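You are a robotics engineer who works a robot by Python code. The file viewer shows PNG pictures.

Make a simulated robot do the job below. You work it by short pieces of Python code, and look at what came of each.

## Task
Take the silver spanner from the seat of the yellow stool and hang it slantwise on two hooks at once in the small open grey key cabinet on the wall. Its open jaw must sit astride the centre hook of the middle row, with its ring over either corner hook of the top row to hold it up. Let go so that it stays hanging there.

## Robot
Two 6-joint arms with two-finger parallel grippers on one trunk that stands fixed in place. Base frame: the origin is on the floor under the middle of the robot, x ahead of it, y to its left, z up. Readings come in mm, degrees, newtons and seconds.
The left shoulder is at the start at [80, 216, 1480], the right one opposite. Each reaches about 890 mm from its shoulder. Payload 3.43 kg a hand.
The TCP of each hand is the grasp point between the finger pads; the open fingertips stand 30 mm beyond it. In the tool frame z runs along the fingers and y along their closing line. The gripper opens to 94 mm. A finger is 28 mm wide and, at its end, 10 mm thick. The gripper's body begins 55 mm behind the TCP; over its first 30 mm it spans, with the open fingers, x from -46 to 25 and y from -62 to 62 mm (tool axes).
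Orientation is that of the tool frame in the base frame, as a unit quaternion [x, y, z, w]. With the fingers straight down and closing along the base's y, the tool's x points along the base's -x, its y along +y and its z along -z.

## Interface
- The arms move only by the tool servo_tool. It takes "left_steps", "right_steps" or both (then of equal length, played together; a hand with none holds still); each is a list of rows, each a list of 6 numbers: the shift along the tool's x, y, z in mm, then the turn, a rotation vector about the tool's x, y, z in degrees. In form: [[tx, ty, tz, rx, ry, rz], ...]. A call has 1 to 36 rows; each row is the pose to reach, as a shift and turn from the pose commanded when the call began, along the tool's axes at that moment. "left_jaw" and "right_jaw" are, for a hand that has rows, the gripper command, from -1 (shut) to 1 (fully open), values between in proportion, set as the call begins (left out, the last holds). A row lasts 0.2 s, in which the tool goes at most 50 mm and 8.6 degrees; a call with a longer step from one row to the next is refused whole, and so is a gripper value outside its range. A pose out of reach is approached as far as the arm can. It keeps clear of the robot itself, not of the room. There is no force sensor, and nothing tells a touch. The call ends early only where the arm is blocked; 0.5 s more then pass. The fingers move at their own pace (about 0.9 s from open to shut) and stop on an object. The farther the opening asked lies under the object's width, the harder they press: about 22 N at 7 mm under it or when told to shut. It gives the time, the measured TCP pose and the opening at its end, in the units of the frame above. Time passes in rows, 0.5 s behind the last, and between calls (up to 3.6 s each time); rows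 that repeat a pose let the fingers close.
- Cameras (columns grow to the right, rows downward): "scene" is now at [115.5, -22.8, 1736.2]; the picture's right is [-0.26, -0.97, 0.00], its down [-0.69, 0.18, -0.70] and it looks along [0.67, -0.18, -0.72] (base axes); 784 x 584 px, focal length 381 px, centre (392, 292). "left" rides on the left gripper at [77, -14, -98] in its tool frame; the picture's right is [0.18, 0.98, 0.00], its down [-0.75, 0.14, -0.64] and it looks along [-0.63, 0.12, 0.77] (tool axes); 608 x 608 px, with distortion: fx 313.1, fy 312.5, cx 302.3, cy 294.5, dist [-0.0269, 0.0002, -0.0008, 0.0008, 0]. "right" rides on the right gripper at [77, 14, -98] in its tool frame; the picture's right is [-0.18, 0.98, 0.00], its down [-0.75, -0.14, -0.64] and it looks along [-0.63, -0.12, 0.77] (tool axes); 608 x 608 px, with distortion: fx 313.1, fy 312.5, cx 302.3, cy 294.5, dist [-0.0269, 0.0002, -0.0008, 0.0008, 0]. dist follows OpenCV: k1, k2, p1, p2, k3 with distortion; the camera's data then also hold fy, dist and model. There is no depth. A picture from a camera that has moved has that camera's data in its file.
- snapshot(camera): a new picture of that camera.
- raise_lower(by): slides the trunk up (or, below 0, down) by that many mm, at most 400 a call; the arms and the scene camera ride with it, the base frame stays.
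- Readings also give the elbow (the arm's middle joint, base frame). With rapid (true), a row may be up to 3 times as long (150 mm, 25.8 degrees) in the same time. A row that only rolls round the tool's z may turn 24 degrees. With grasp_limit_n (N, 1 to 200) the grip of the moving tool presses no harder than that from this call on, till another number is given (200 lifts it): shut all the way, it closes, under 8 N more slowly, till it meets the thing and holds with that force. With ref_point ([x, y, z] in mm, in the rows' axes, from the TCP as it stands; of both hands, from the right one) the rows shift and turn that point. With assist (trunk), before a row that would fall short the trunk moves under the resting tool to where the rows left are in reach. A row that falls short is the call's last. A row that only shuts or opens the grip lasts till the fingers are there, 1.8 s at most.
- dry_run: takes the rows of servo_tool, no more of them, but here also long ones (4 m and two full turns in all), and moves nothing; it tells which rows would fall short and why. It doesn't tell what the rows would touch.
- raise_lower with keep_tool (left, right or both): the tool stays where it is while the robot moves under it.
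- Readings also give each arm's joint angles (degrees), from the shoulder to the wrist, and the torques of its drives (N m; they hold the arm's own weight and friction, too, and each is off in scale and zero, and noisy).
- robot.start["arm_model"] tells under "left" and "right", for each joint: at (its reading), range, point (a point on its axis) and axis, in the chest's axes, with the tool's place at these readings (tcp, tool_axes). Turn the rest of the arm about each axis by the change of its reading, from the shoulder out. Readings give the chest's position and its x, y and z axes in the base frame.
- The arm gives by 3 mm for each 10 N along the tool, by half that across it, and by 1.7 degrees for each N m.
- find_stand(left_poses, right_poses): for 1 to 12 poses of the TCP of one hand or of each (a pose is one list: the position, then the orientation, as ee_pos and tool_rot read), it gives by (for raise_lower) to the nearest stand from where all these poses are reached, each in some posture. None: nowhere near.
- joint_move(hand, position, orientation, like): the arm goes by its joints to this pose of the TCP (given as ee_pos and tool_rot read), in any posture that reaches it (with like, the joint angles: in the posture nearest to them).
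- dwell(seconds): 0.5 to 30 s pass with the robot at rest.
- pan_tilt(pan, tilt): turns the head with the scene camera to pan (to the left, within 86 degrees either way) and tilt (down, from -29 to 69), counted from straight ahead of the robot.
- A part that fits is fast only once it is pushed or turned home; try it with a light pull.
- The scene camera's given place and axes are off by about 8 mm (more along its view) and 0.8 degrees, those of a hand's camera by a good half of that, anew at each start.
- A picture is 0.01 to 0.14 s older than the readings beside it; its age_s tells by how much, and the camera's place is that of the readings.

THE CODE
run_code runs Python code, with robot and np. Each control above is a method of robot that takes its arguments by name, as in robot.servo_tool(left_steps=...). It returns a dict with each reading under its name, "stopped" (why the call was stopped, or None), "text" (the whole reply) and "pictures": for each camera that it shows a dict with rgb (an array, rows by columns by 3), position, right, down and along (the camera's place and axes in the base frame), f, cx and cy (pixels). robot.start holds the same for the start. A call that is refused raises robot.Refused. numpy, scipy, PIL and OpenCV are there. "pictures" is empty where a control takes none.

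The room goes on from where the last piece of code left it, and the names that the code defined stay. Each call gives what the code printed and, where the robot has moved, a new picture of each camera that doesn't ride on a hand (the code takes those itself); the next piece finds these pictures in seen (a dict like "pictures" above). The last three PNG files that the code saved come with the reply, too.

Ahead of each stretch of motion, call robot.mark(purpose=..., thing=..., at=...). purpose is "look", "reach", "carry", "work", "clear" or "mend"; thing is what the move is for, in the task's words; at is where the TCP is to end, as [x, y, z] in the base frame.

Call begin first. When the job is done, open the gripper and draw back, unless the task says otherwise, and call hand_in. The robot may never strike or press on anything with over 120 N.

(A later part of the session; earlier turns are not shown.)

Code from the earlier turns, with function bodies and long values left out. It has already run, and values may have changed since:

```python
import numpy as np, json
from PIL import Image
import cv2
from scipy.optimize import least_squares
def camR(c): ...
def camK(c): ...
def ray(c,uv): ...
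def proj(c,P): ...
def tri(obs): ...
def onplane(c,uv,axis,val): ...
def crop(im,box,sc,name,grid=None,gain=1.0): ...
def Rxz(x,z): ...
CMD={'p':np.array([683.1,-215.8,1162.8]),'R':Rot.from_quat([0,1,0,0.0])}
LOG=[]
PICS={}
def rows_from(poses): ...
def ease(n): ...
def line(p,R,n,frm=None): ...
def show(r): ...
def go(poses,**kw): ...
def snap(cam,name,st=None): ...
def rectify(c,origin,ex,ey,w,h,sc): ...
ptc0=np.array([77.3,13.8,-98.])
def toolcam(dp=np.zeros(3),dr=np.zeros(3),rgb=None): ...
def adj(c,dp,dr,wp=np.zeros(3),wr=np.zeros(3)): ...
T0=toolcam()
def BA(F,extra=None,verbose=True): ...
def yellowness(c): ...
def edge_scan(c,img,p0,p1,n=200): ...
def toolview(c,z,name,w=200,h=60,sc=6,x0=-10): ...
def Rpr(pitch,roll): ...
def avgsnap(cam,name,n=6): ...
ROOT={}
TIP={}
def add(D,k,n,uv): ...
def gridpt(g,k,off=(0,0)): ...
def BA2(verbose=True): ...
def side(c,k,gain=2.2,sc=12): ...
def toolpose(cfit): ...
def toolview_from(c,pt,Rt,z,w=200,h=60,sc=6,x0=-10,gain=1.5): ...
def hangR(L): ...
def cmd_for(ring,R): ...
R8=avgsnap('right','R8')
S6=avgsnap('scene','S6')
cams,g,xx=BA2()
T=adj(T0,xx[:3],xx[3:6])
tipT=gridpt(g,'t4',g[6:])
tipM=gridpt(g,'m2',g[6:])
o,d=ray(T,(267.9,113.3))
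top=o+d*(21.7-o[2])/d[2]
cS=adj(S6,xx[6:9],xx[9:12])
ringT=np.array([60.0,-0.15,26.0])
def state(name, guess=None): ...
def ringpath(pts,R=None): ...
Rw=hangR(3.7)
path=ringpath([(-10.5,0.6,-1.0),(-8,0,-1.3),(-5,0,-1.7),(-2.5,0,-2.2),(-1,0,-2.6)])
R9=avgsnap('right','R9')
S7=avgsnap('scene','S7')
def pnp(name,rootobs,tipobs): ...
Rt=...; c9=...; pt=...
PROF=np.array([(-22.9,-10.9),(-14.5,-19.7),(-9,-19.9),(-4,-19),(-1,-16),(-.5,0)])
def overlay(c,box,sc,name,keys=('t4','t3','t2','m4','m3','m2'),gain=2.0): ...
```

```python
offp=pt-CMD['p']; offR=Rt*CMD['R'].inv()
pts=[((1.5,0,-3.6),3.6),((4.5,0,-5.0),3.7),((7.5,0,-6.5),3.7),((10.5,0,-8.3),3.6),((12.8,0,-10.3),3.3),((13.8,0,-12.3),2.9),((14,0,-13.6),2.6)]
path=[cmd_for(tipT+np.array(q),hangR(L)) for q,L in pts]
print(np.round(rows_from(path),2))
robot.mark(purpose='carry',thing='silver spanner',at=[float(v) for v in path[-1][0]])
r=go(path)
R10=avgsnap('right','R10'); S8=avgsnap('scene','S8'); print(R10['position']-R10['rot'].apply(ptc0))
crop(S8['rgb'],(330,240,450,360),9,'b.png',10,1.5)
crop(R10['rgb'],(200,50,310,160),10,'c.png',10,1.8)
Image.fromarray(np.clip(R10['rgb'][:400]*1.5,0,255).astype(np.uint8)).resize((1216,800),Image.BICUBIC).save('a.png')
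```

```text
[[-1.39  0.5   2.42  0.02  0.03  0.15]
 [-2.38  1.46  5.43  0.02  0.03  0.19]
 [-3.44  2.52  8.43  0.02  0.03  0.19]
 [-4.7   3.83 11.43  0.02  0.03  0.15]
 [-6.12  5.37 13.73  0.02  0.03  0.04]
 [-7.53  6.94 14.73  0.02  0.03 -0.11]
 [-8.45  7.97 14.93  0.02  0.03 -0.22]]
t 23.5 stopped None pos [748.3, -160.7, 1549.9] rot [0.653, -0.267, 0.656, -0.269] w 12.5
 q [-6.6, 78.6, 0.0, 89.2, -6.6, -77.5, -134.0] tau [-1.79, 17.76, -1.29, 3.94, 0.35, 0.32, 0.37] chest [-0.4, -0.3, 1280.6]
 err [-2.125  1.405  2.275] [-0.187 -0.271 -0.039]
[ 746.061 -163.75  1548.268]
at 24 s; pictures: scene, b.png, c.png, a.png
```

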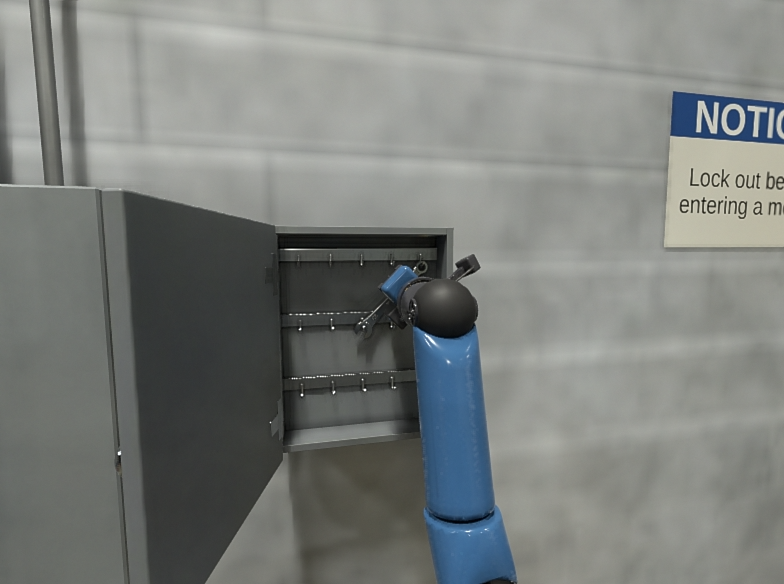

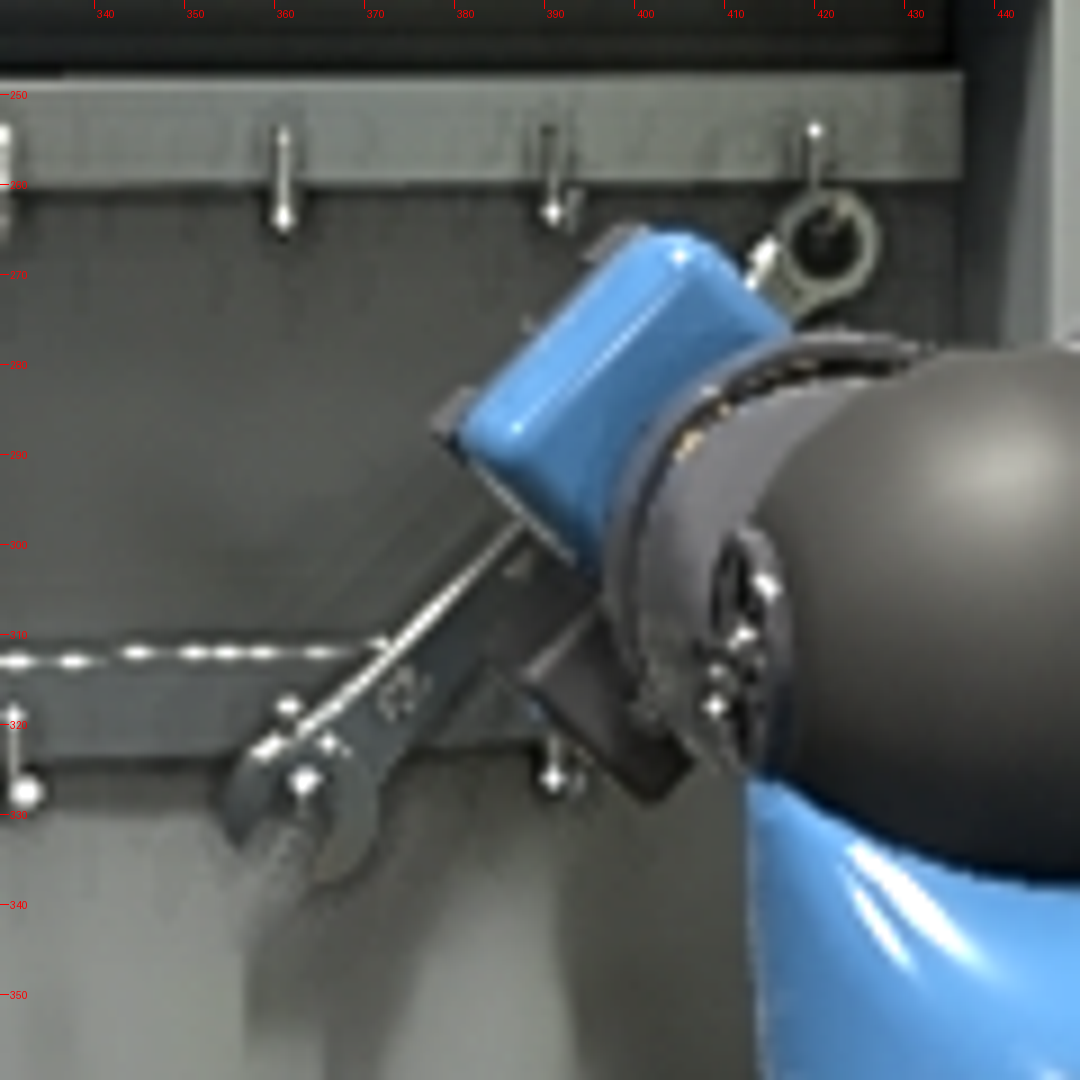

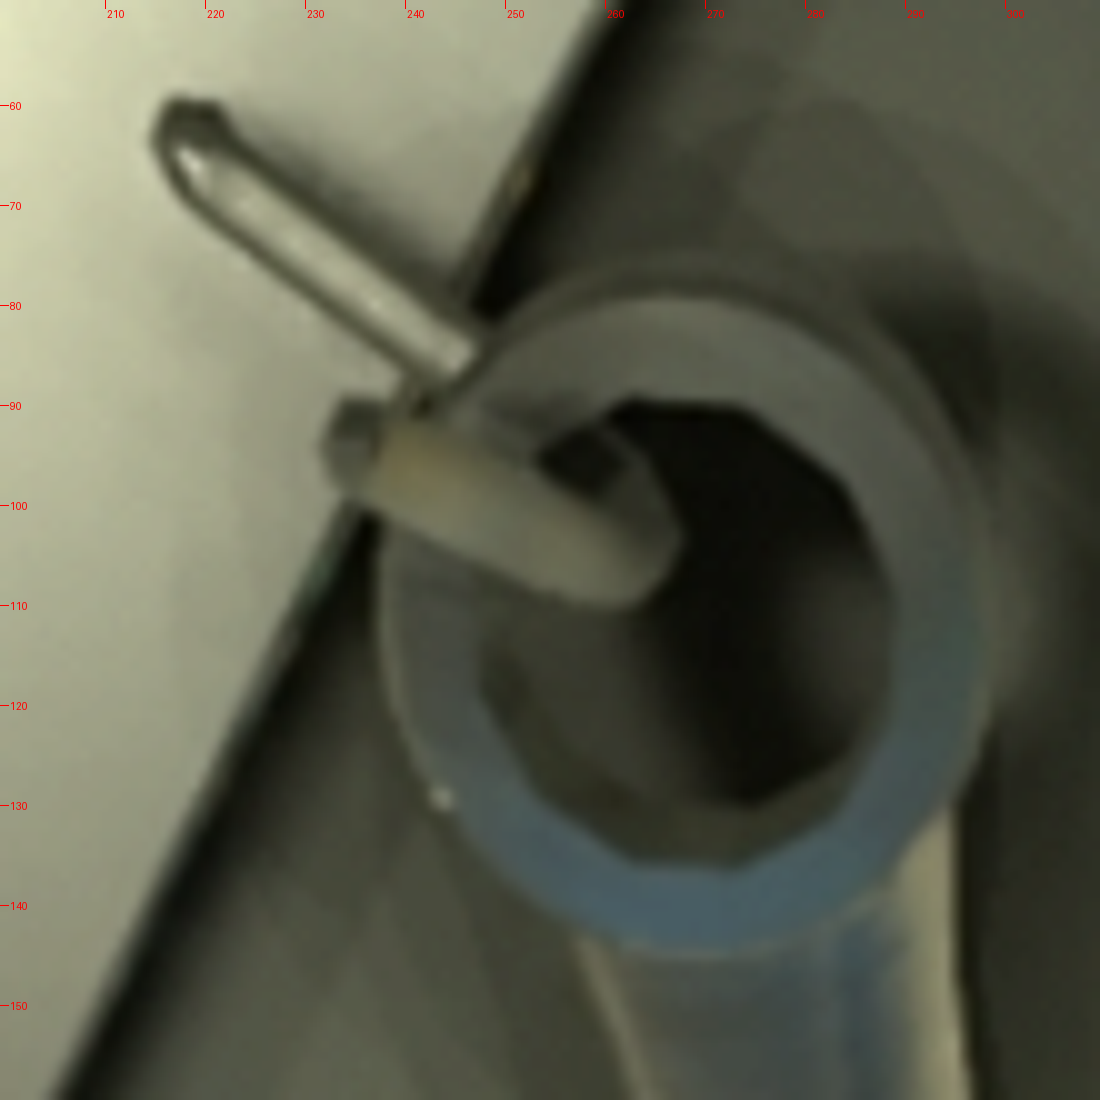

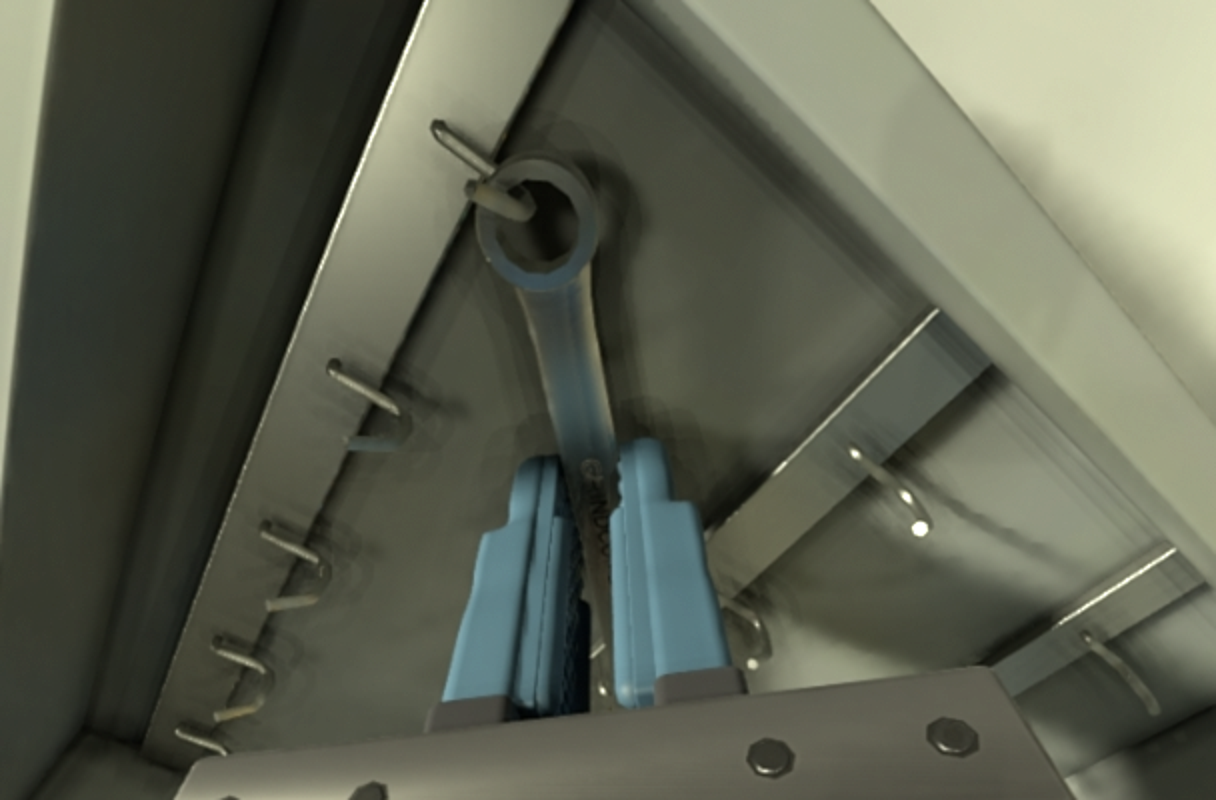

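```python
c10,pt,Rt=pnp('R10',dict(t4=(218.5,65.3),t3=(166,184.7),m4=(427.2,226.8),t2=(132,264.8),b4=(543.5,318),t1=(107,322.5)),dict(t4=(234.8,94),t3=(173.5,220.7),m4=(459.6,263.8),m3=(376,331.7),t2=(134,302.5)))
overlay(c10,(120,45,320,320),4,'a.png')
cS=adj(S8,xx[6:9],xx[9:12])
overlay(cS,(345,305,385,345),24,'b.png',keys=('m2',),gain=1.8)
Image.fromarray(toolview_from(cS,pt,Rt,25,x0=-20)).save('c.png')
print('hook bottoms in tool',[Rt.inv().apply(gridpt(g,k,(-10,-19.9))-pt) for k in('t4','m2')])
```

```text
fit [ 0.205  0.354  1.457  0.112  0.025 -0.038] res [ 0.1 -0.4 -0.1 -0.3 -0.3 -0.5 -0.7  0.2  0.3  1.5  0.2 -0.1  0.5  0.3 -0.3  0.4 -0.3  0.1 -0.2 -0.2  0.4 -0.1]
off [-4.291 -0.94   2.314] [-0.003 -0.275  0.08 ]
tips in tool [68.022 -8.014 14.692] [-84.64   -5.28   14.328] ring - tip [ 11.365   0.092 -11.176]
hook bottoms in tool [array([61.609, -1.629, 27.585]), array([-91.054,   1.105,  27.221])]
at 24 s; pictures: a.png, b.png, c.png
```

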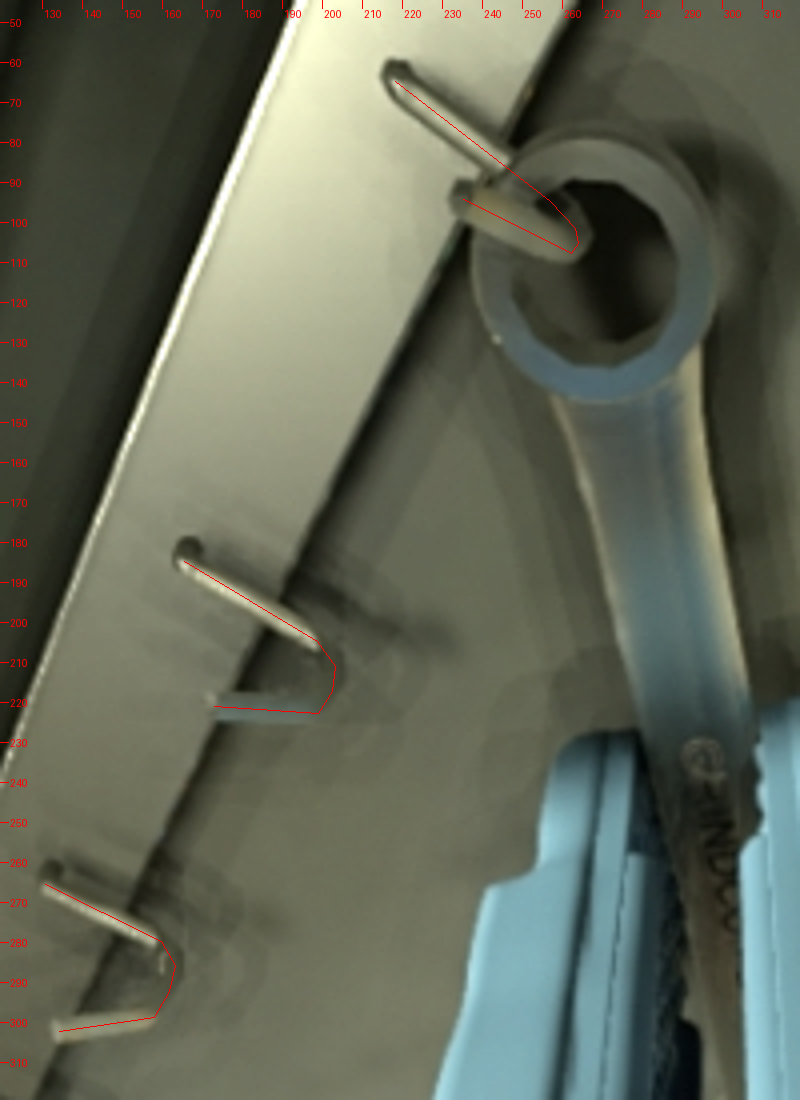

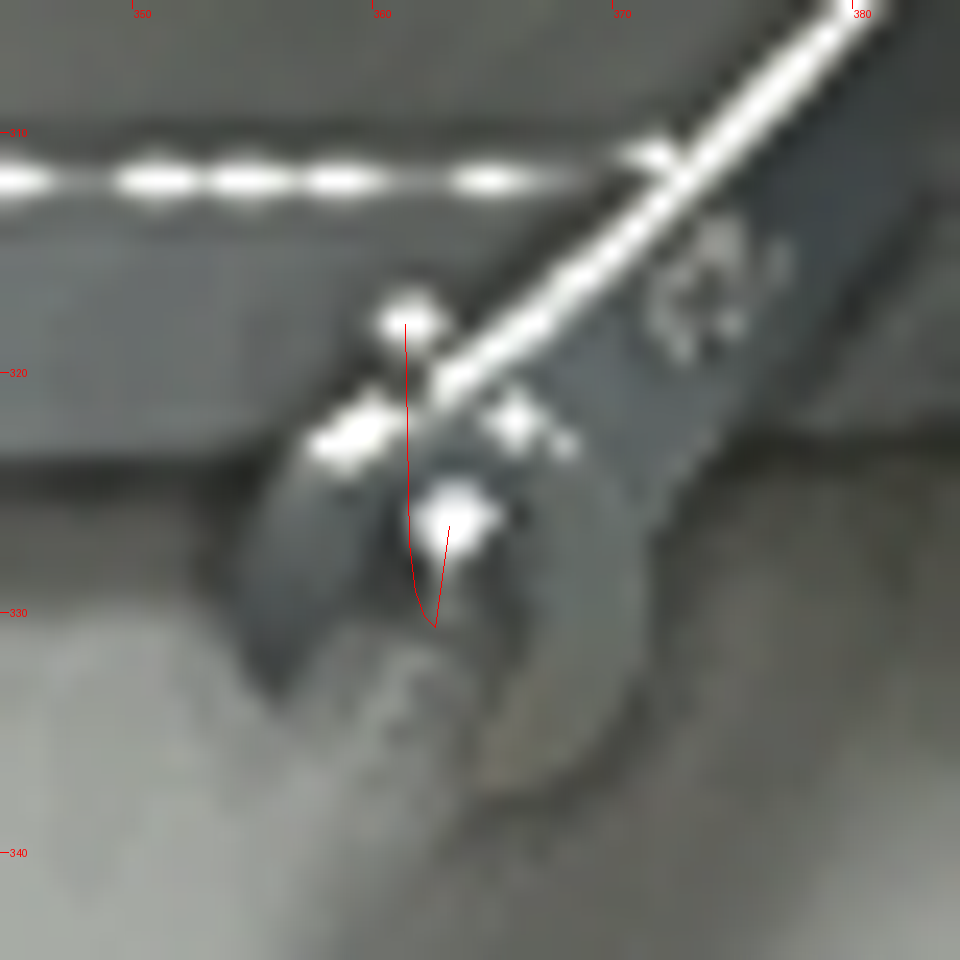

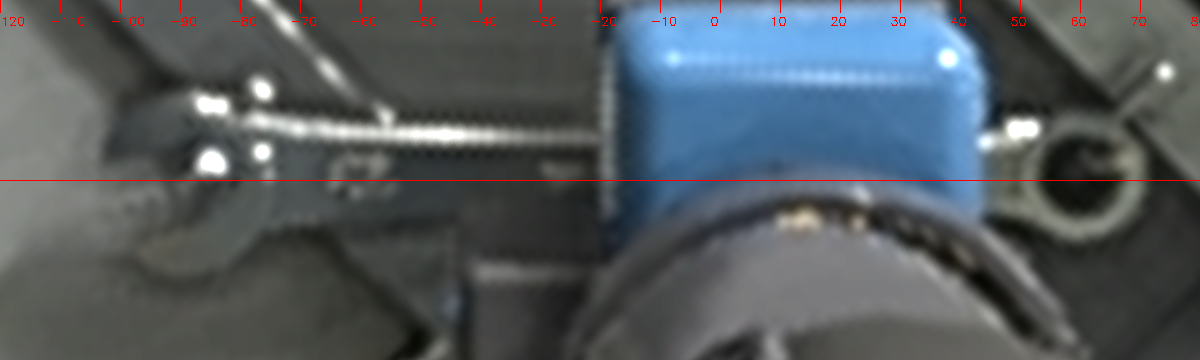

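```python
pn=CMD['p']+[-1.2,0,1.5]
robot.mark(purpose='clear',thing='silver spanner',at=[float(v) for v in pn])
r=go([(pn,CMD['R'])]*3,right_jaw=-0.3)
R11=avgsnap('right','R11'); S9=avgsnap('scene','S9')
crop(S9['rgb'],(330,240,450,360),9,'b.png',10,1.5)
crop(R11['rgb'],(210,50,370,370),4,'c.png',10,1.8)
Image.fromarray(np.clip(R11['rgb'][:400]*1.5,0,255).astype(np.uint8)).resize((1216,800),Image.BICUBIC).save('a.png')
```

```text
t 24.6 stopped None pos [747.2, -163.2, 1549.5] rot [0.655, -0.268, 0.653, -0.27] w 32.6
 q [-6.6, 78.8, 0.0, 89.0, -6.6, -78.0, -133.9] tau [-2.16, 22.63, -1.3, 6.13, 0.06, 1.29, 0.29] chest [1.9, -1.4, 1281.2]
 err [-2.025 -1.095  0.375] [-0.006  0.103  0.115]
at 25 s; pictures: scene, b.png, c.png, a.png
```

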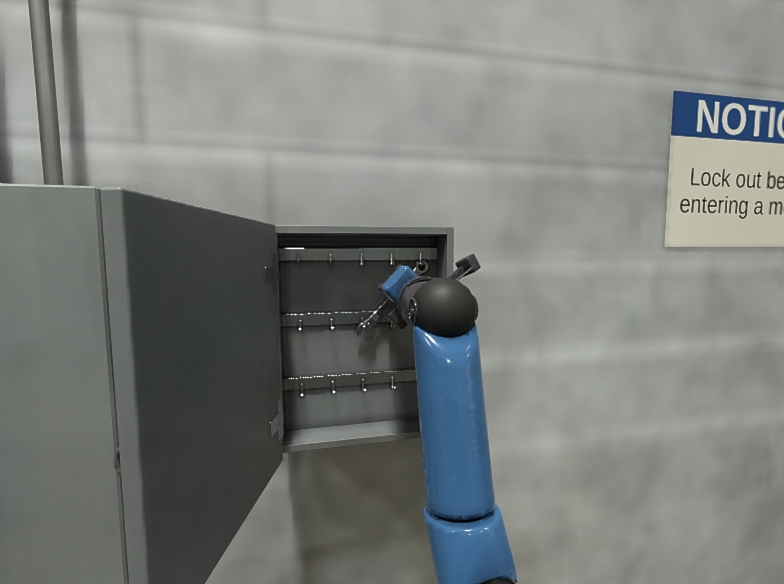

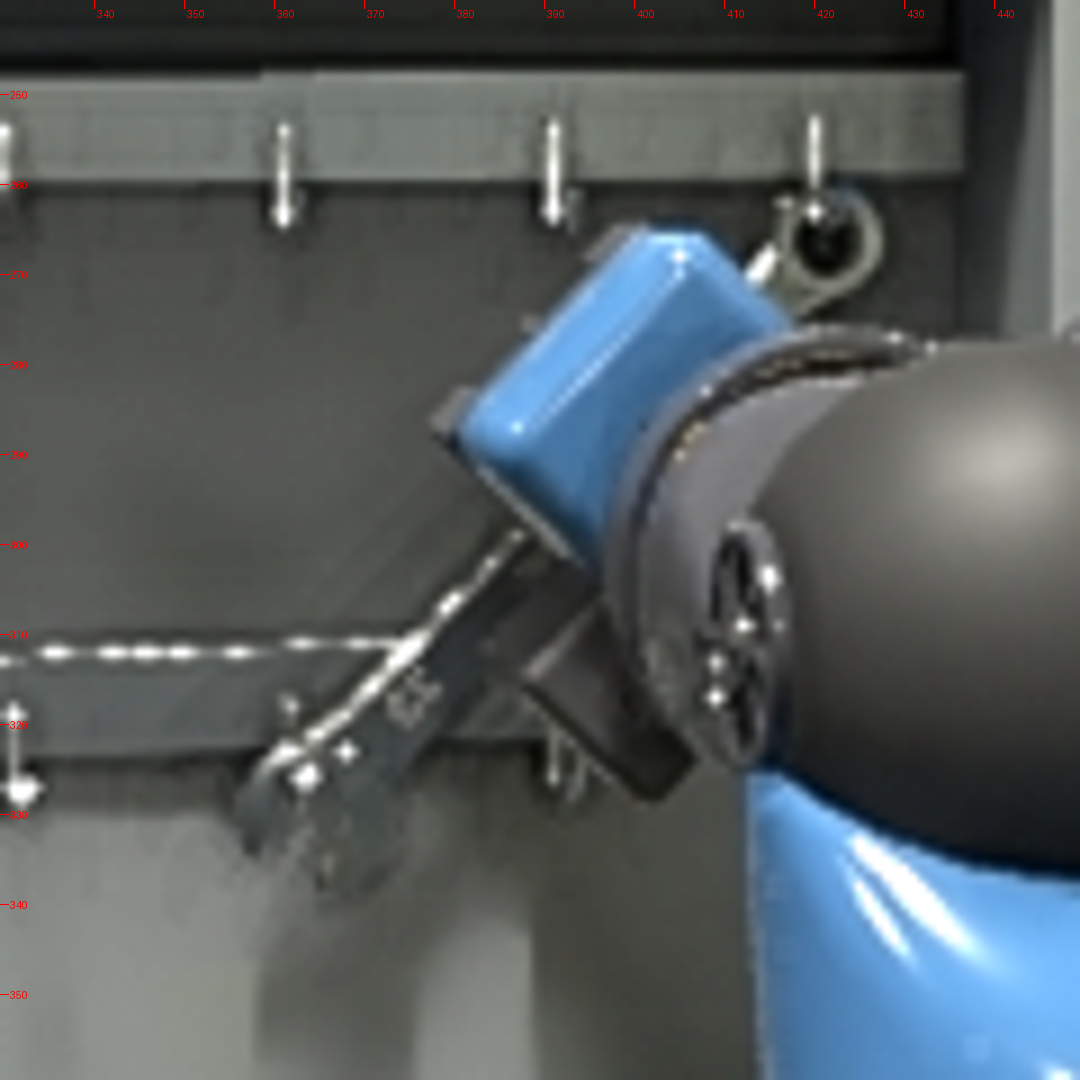

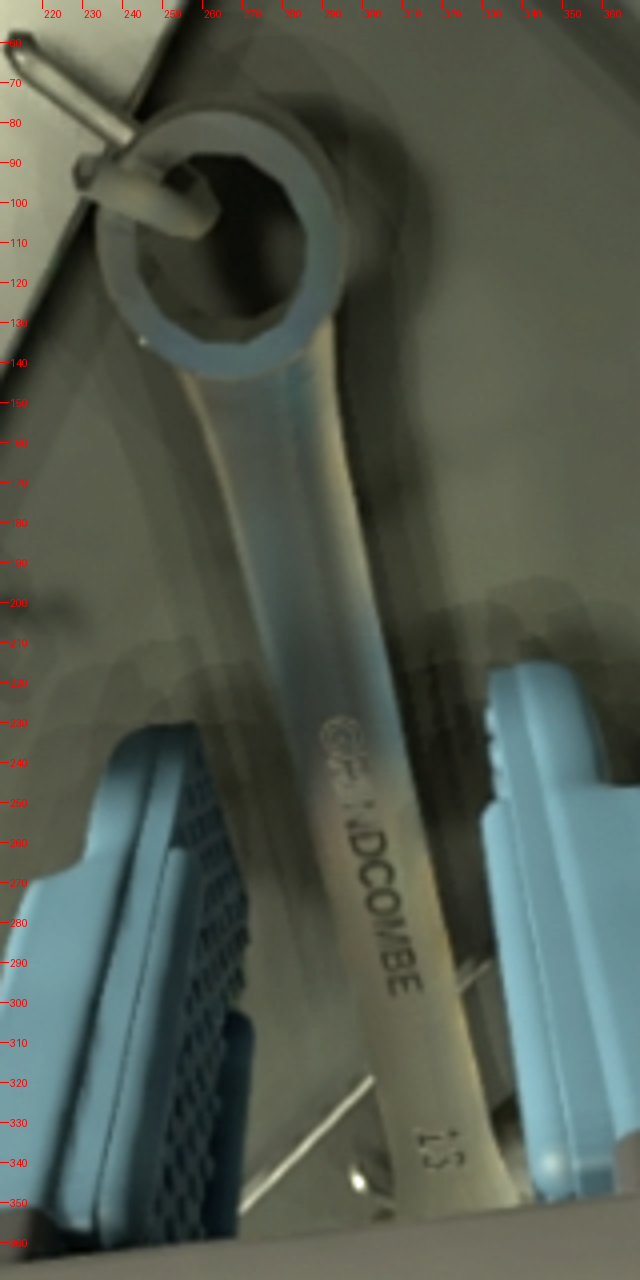

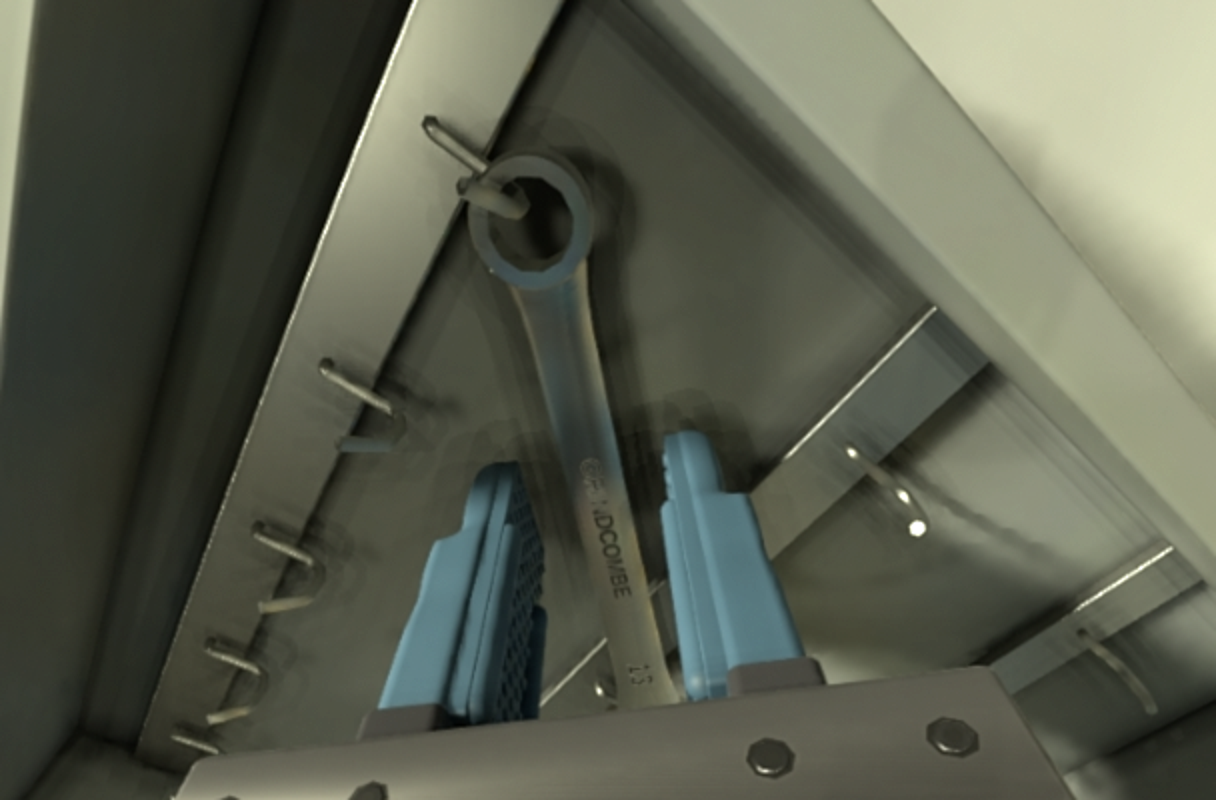

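```python
p0=CMD['p'].copy(); pn=p0+[-140,-55,-45]
path=[]
for u in ease(9):
    w=np.clip((u-0.25)/0.75,0,1)**1.5
    path.append((p0+np.array([-140*u,-55*w,-45*w]),CMD['R']))
print(robot.dry_run(right_steps=rows_from(path))['text'])
robot.mark(purpose='clear',thing='silver spanner',at=[float(v) for v in pn])
r=go(path,right_jaw=0.4)
R12=avgsnap('right','R12'); S10=avgsnap('scene','S10')
crop(S10['rgb'],(330,240,450,360),9,'b.png',10,1.5)
Image.fromarray(np.clip(R12['rgb'][:400]*1.6,0,255).astype(np.uint8)).resize((1216,800),Image.BICUBIC).save('a.png')
c=adj(R12,xx[:3],xx[3:6]); uv=proj(c,tipM)[0].astype(int); print(uv)
crop(R12['rgb'],(uv[0]-40,uv[1]-45,uv[0]+40,uv[1]+35),12,'c.png',10,1.8)
```

```text
every row is in reach
t 26.6 stopped None pos [607.4, -217.4, 1503.9] rot [0.655, -0.268, 0.653, -0.27] w 65.4
 q [0.1, 69.1, 0.0, 122.9, 0.3, -102.0, -135.3] tau [-2.06, 19.43, -1.32, 2.58, 0.27, 1.35, 0.24] chest [2.0, -1.6, 1281.2]
 err [-1.825 -0.295 -0.225] [-0.006  0.103  0.115]
[241 270]
at 27 s; pictures: scene, b.png, a.png, c.png
```

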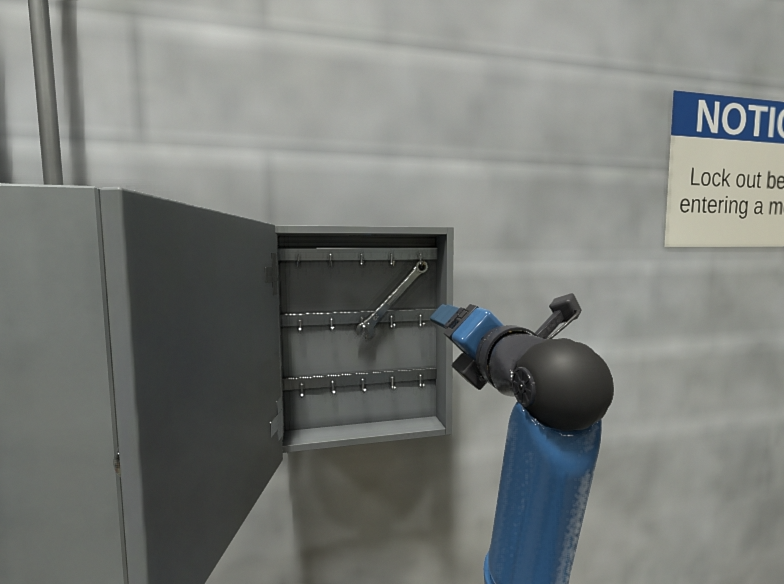

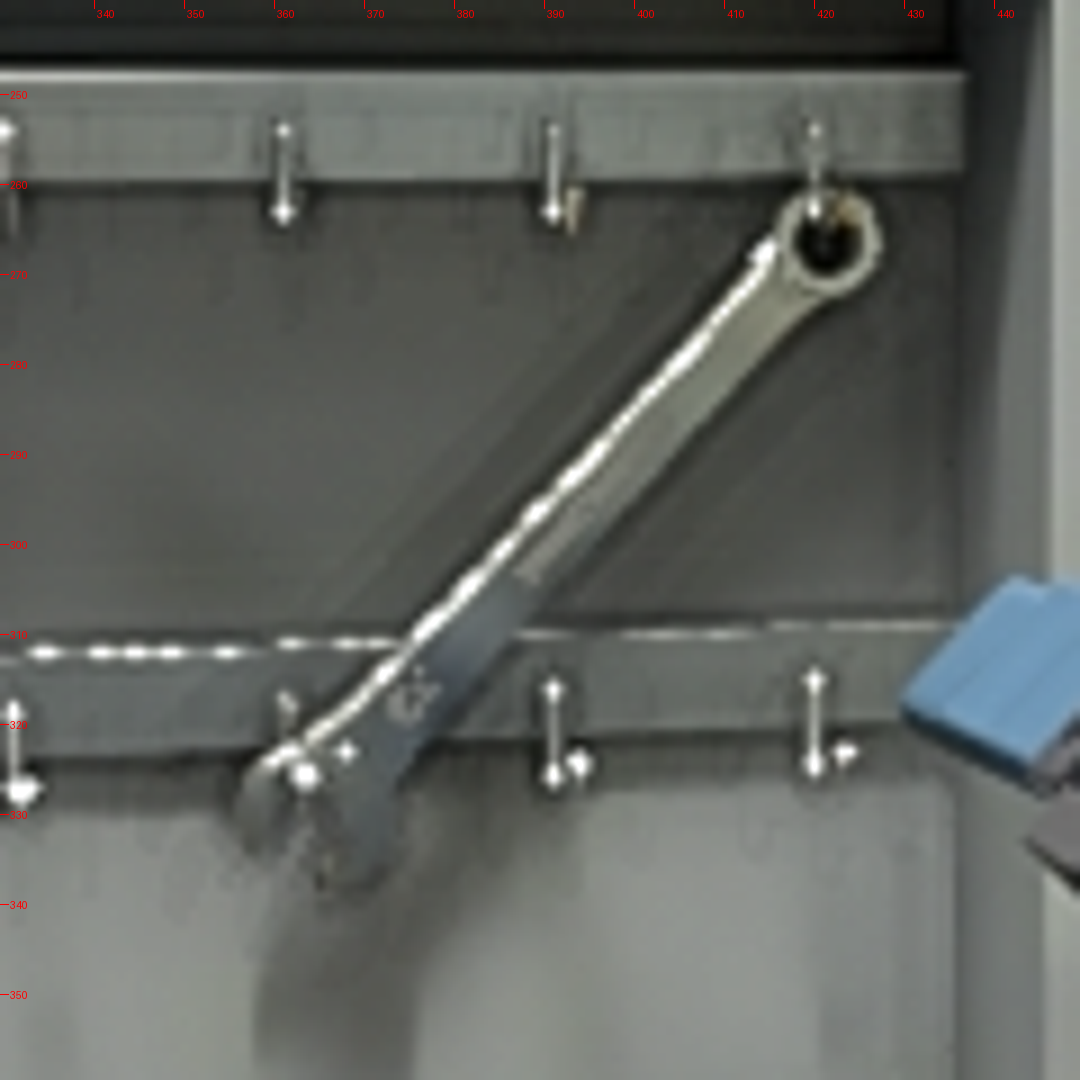

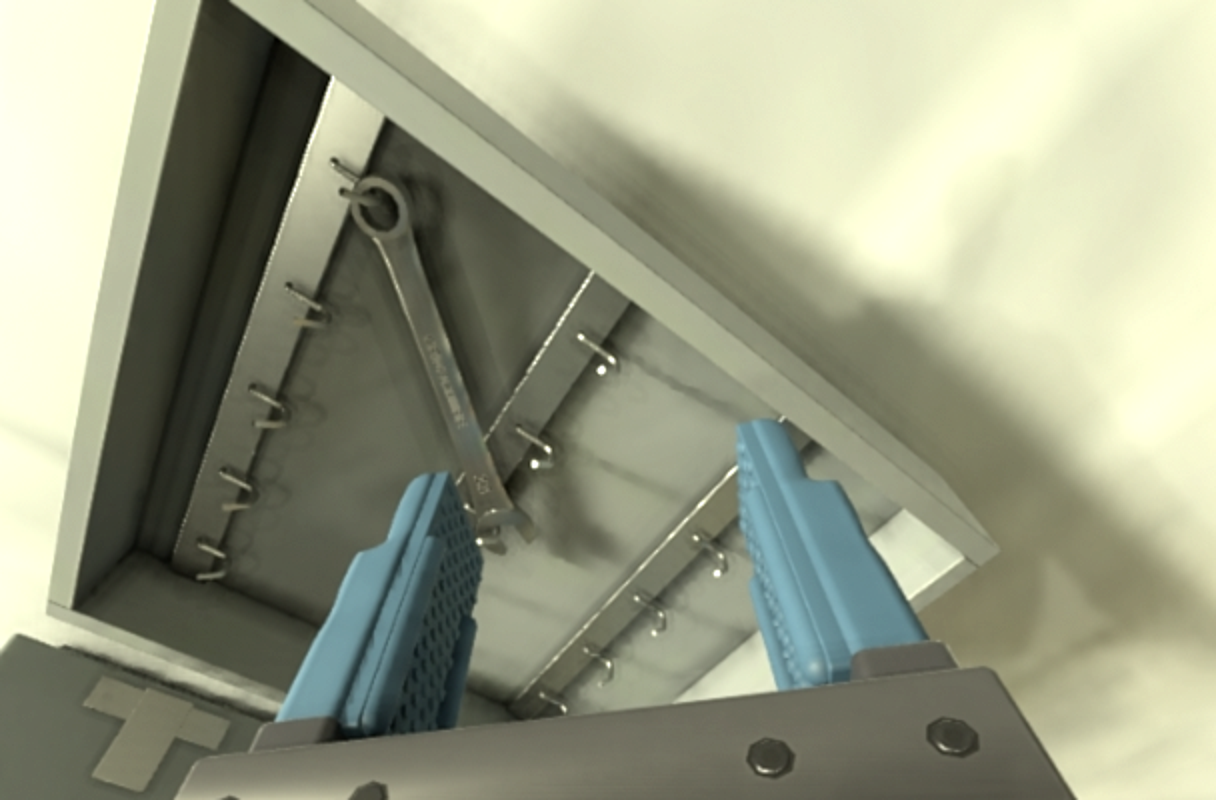

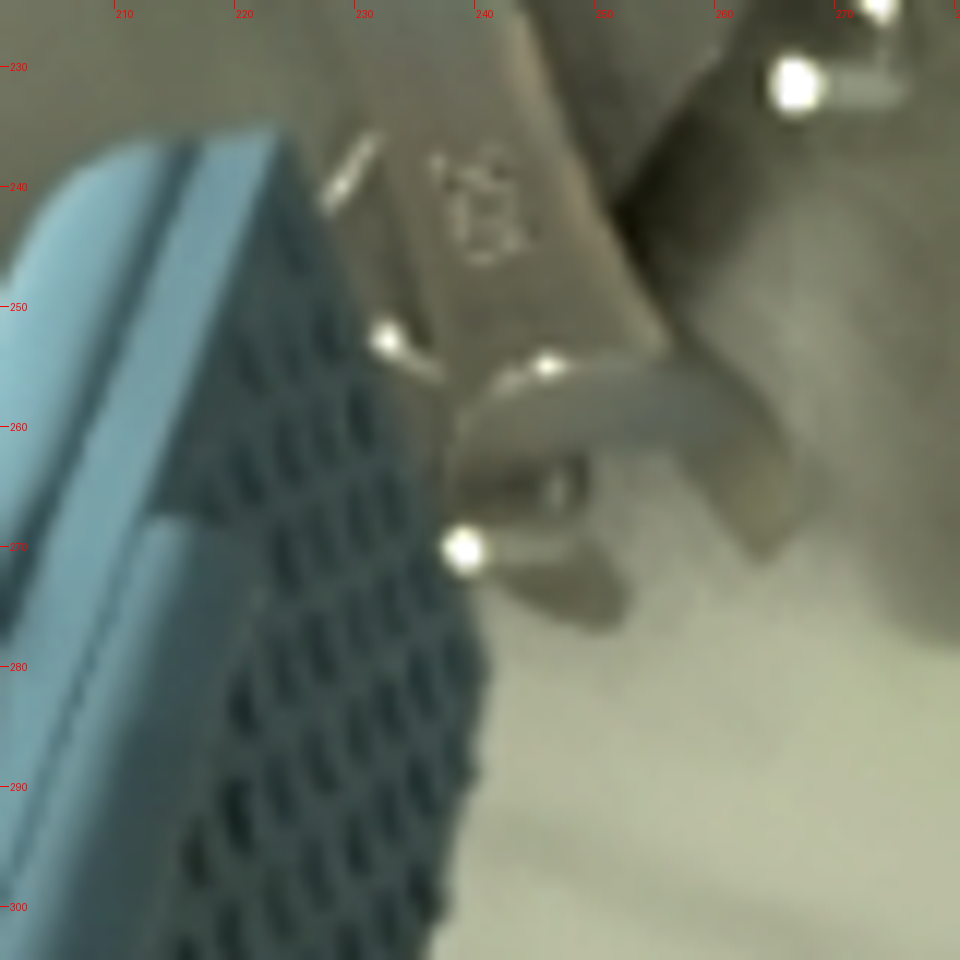

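```python
r=robot.dwell(seconds=3); LOG.append(r)
R13=avgsnap('right','R13')
a=R12['rgb'][70:290,150:290].astype(np.float32).mean(2); b=R13['rgb'][70:290,150:290].astype(np.float32).mean(2)
print(cv2.phaseCorrelate(a,b),np.abs(a-b).mean())
Image.fromarray(np.clip(np.hstack([c_['rgb'][70:290,150:290] for c_ in(R12,R13)])*1.8,0,255).astype(np.uint8)).resize((1120,880),Image.BICUBIC).save('a.png')
```

```text
((0.21106561206585184, 0.11891992967673559), 0.9873741614965745) 3.6619155
at 30 s; pictures: scene, R13.png, a.png
```

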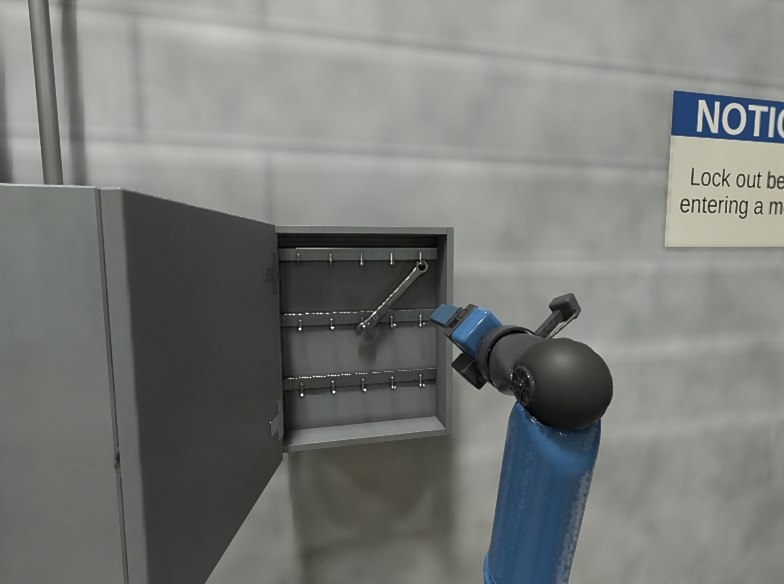

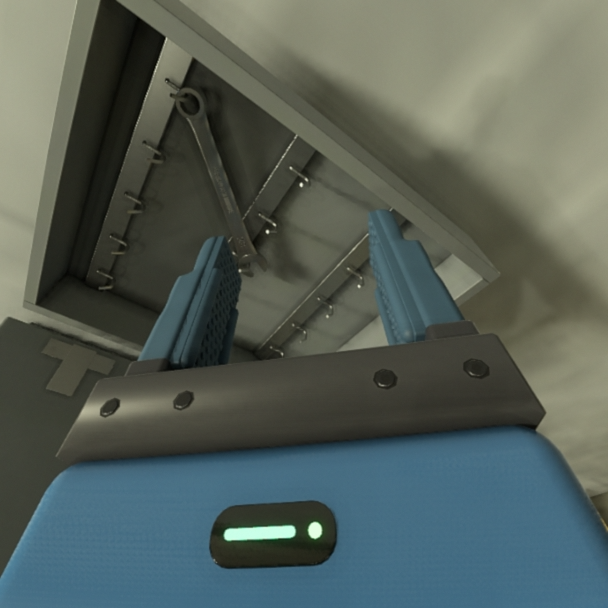

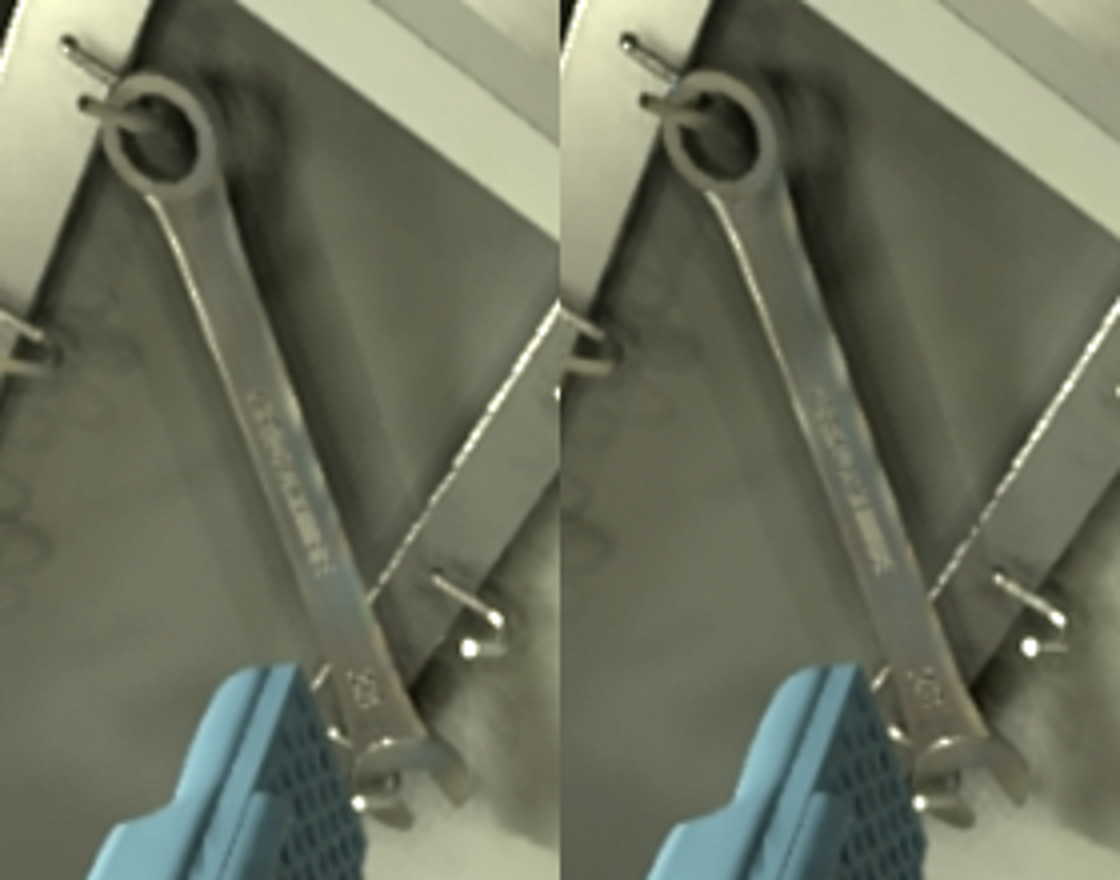

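Request:
hand_in()

```text
Handed in.
```

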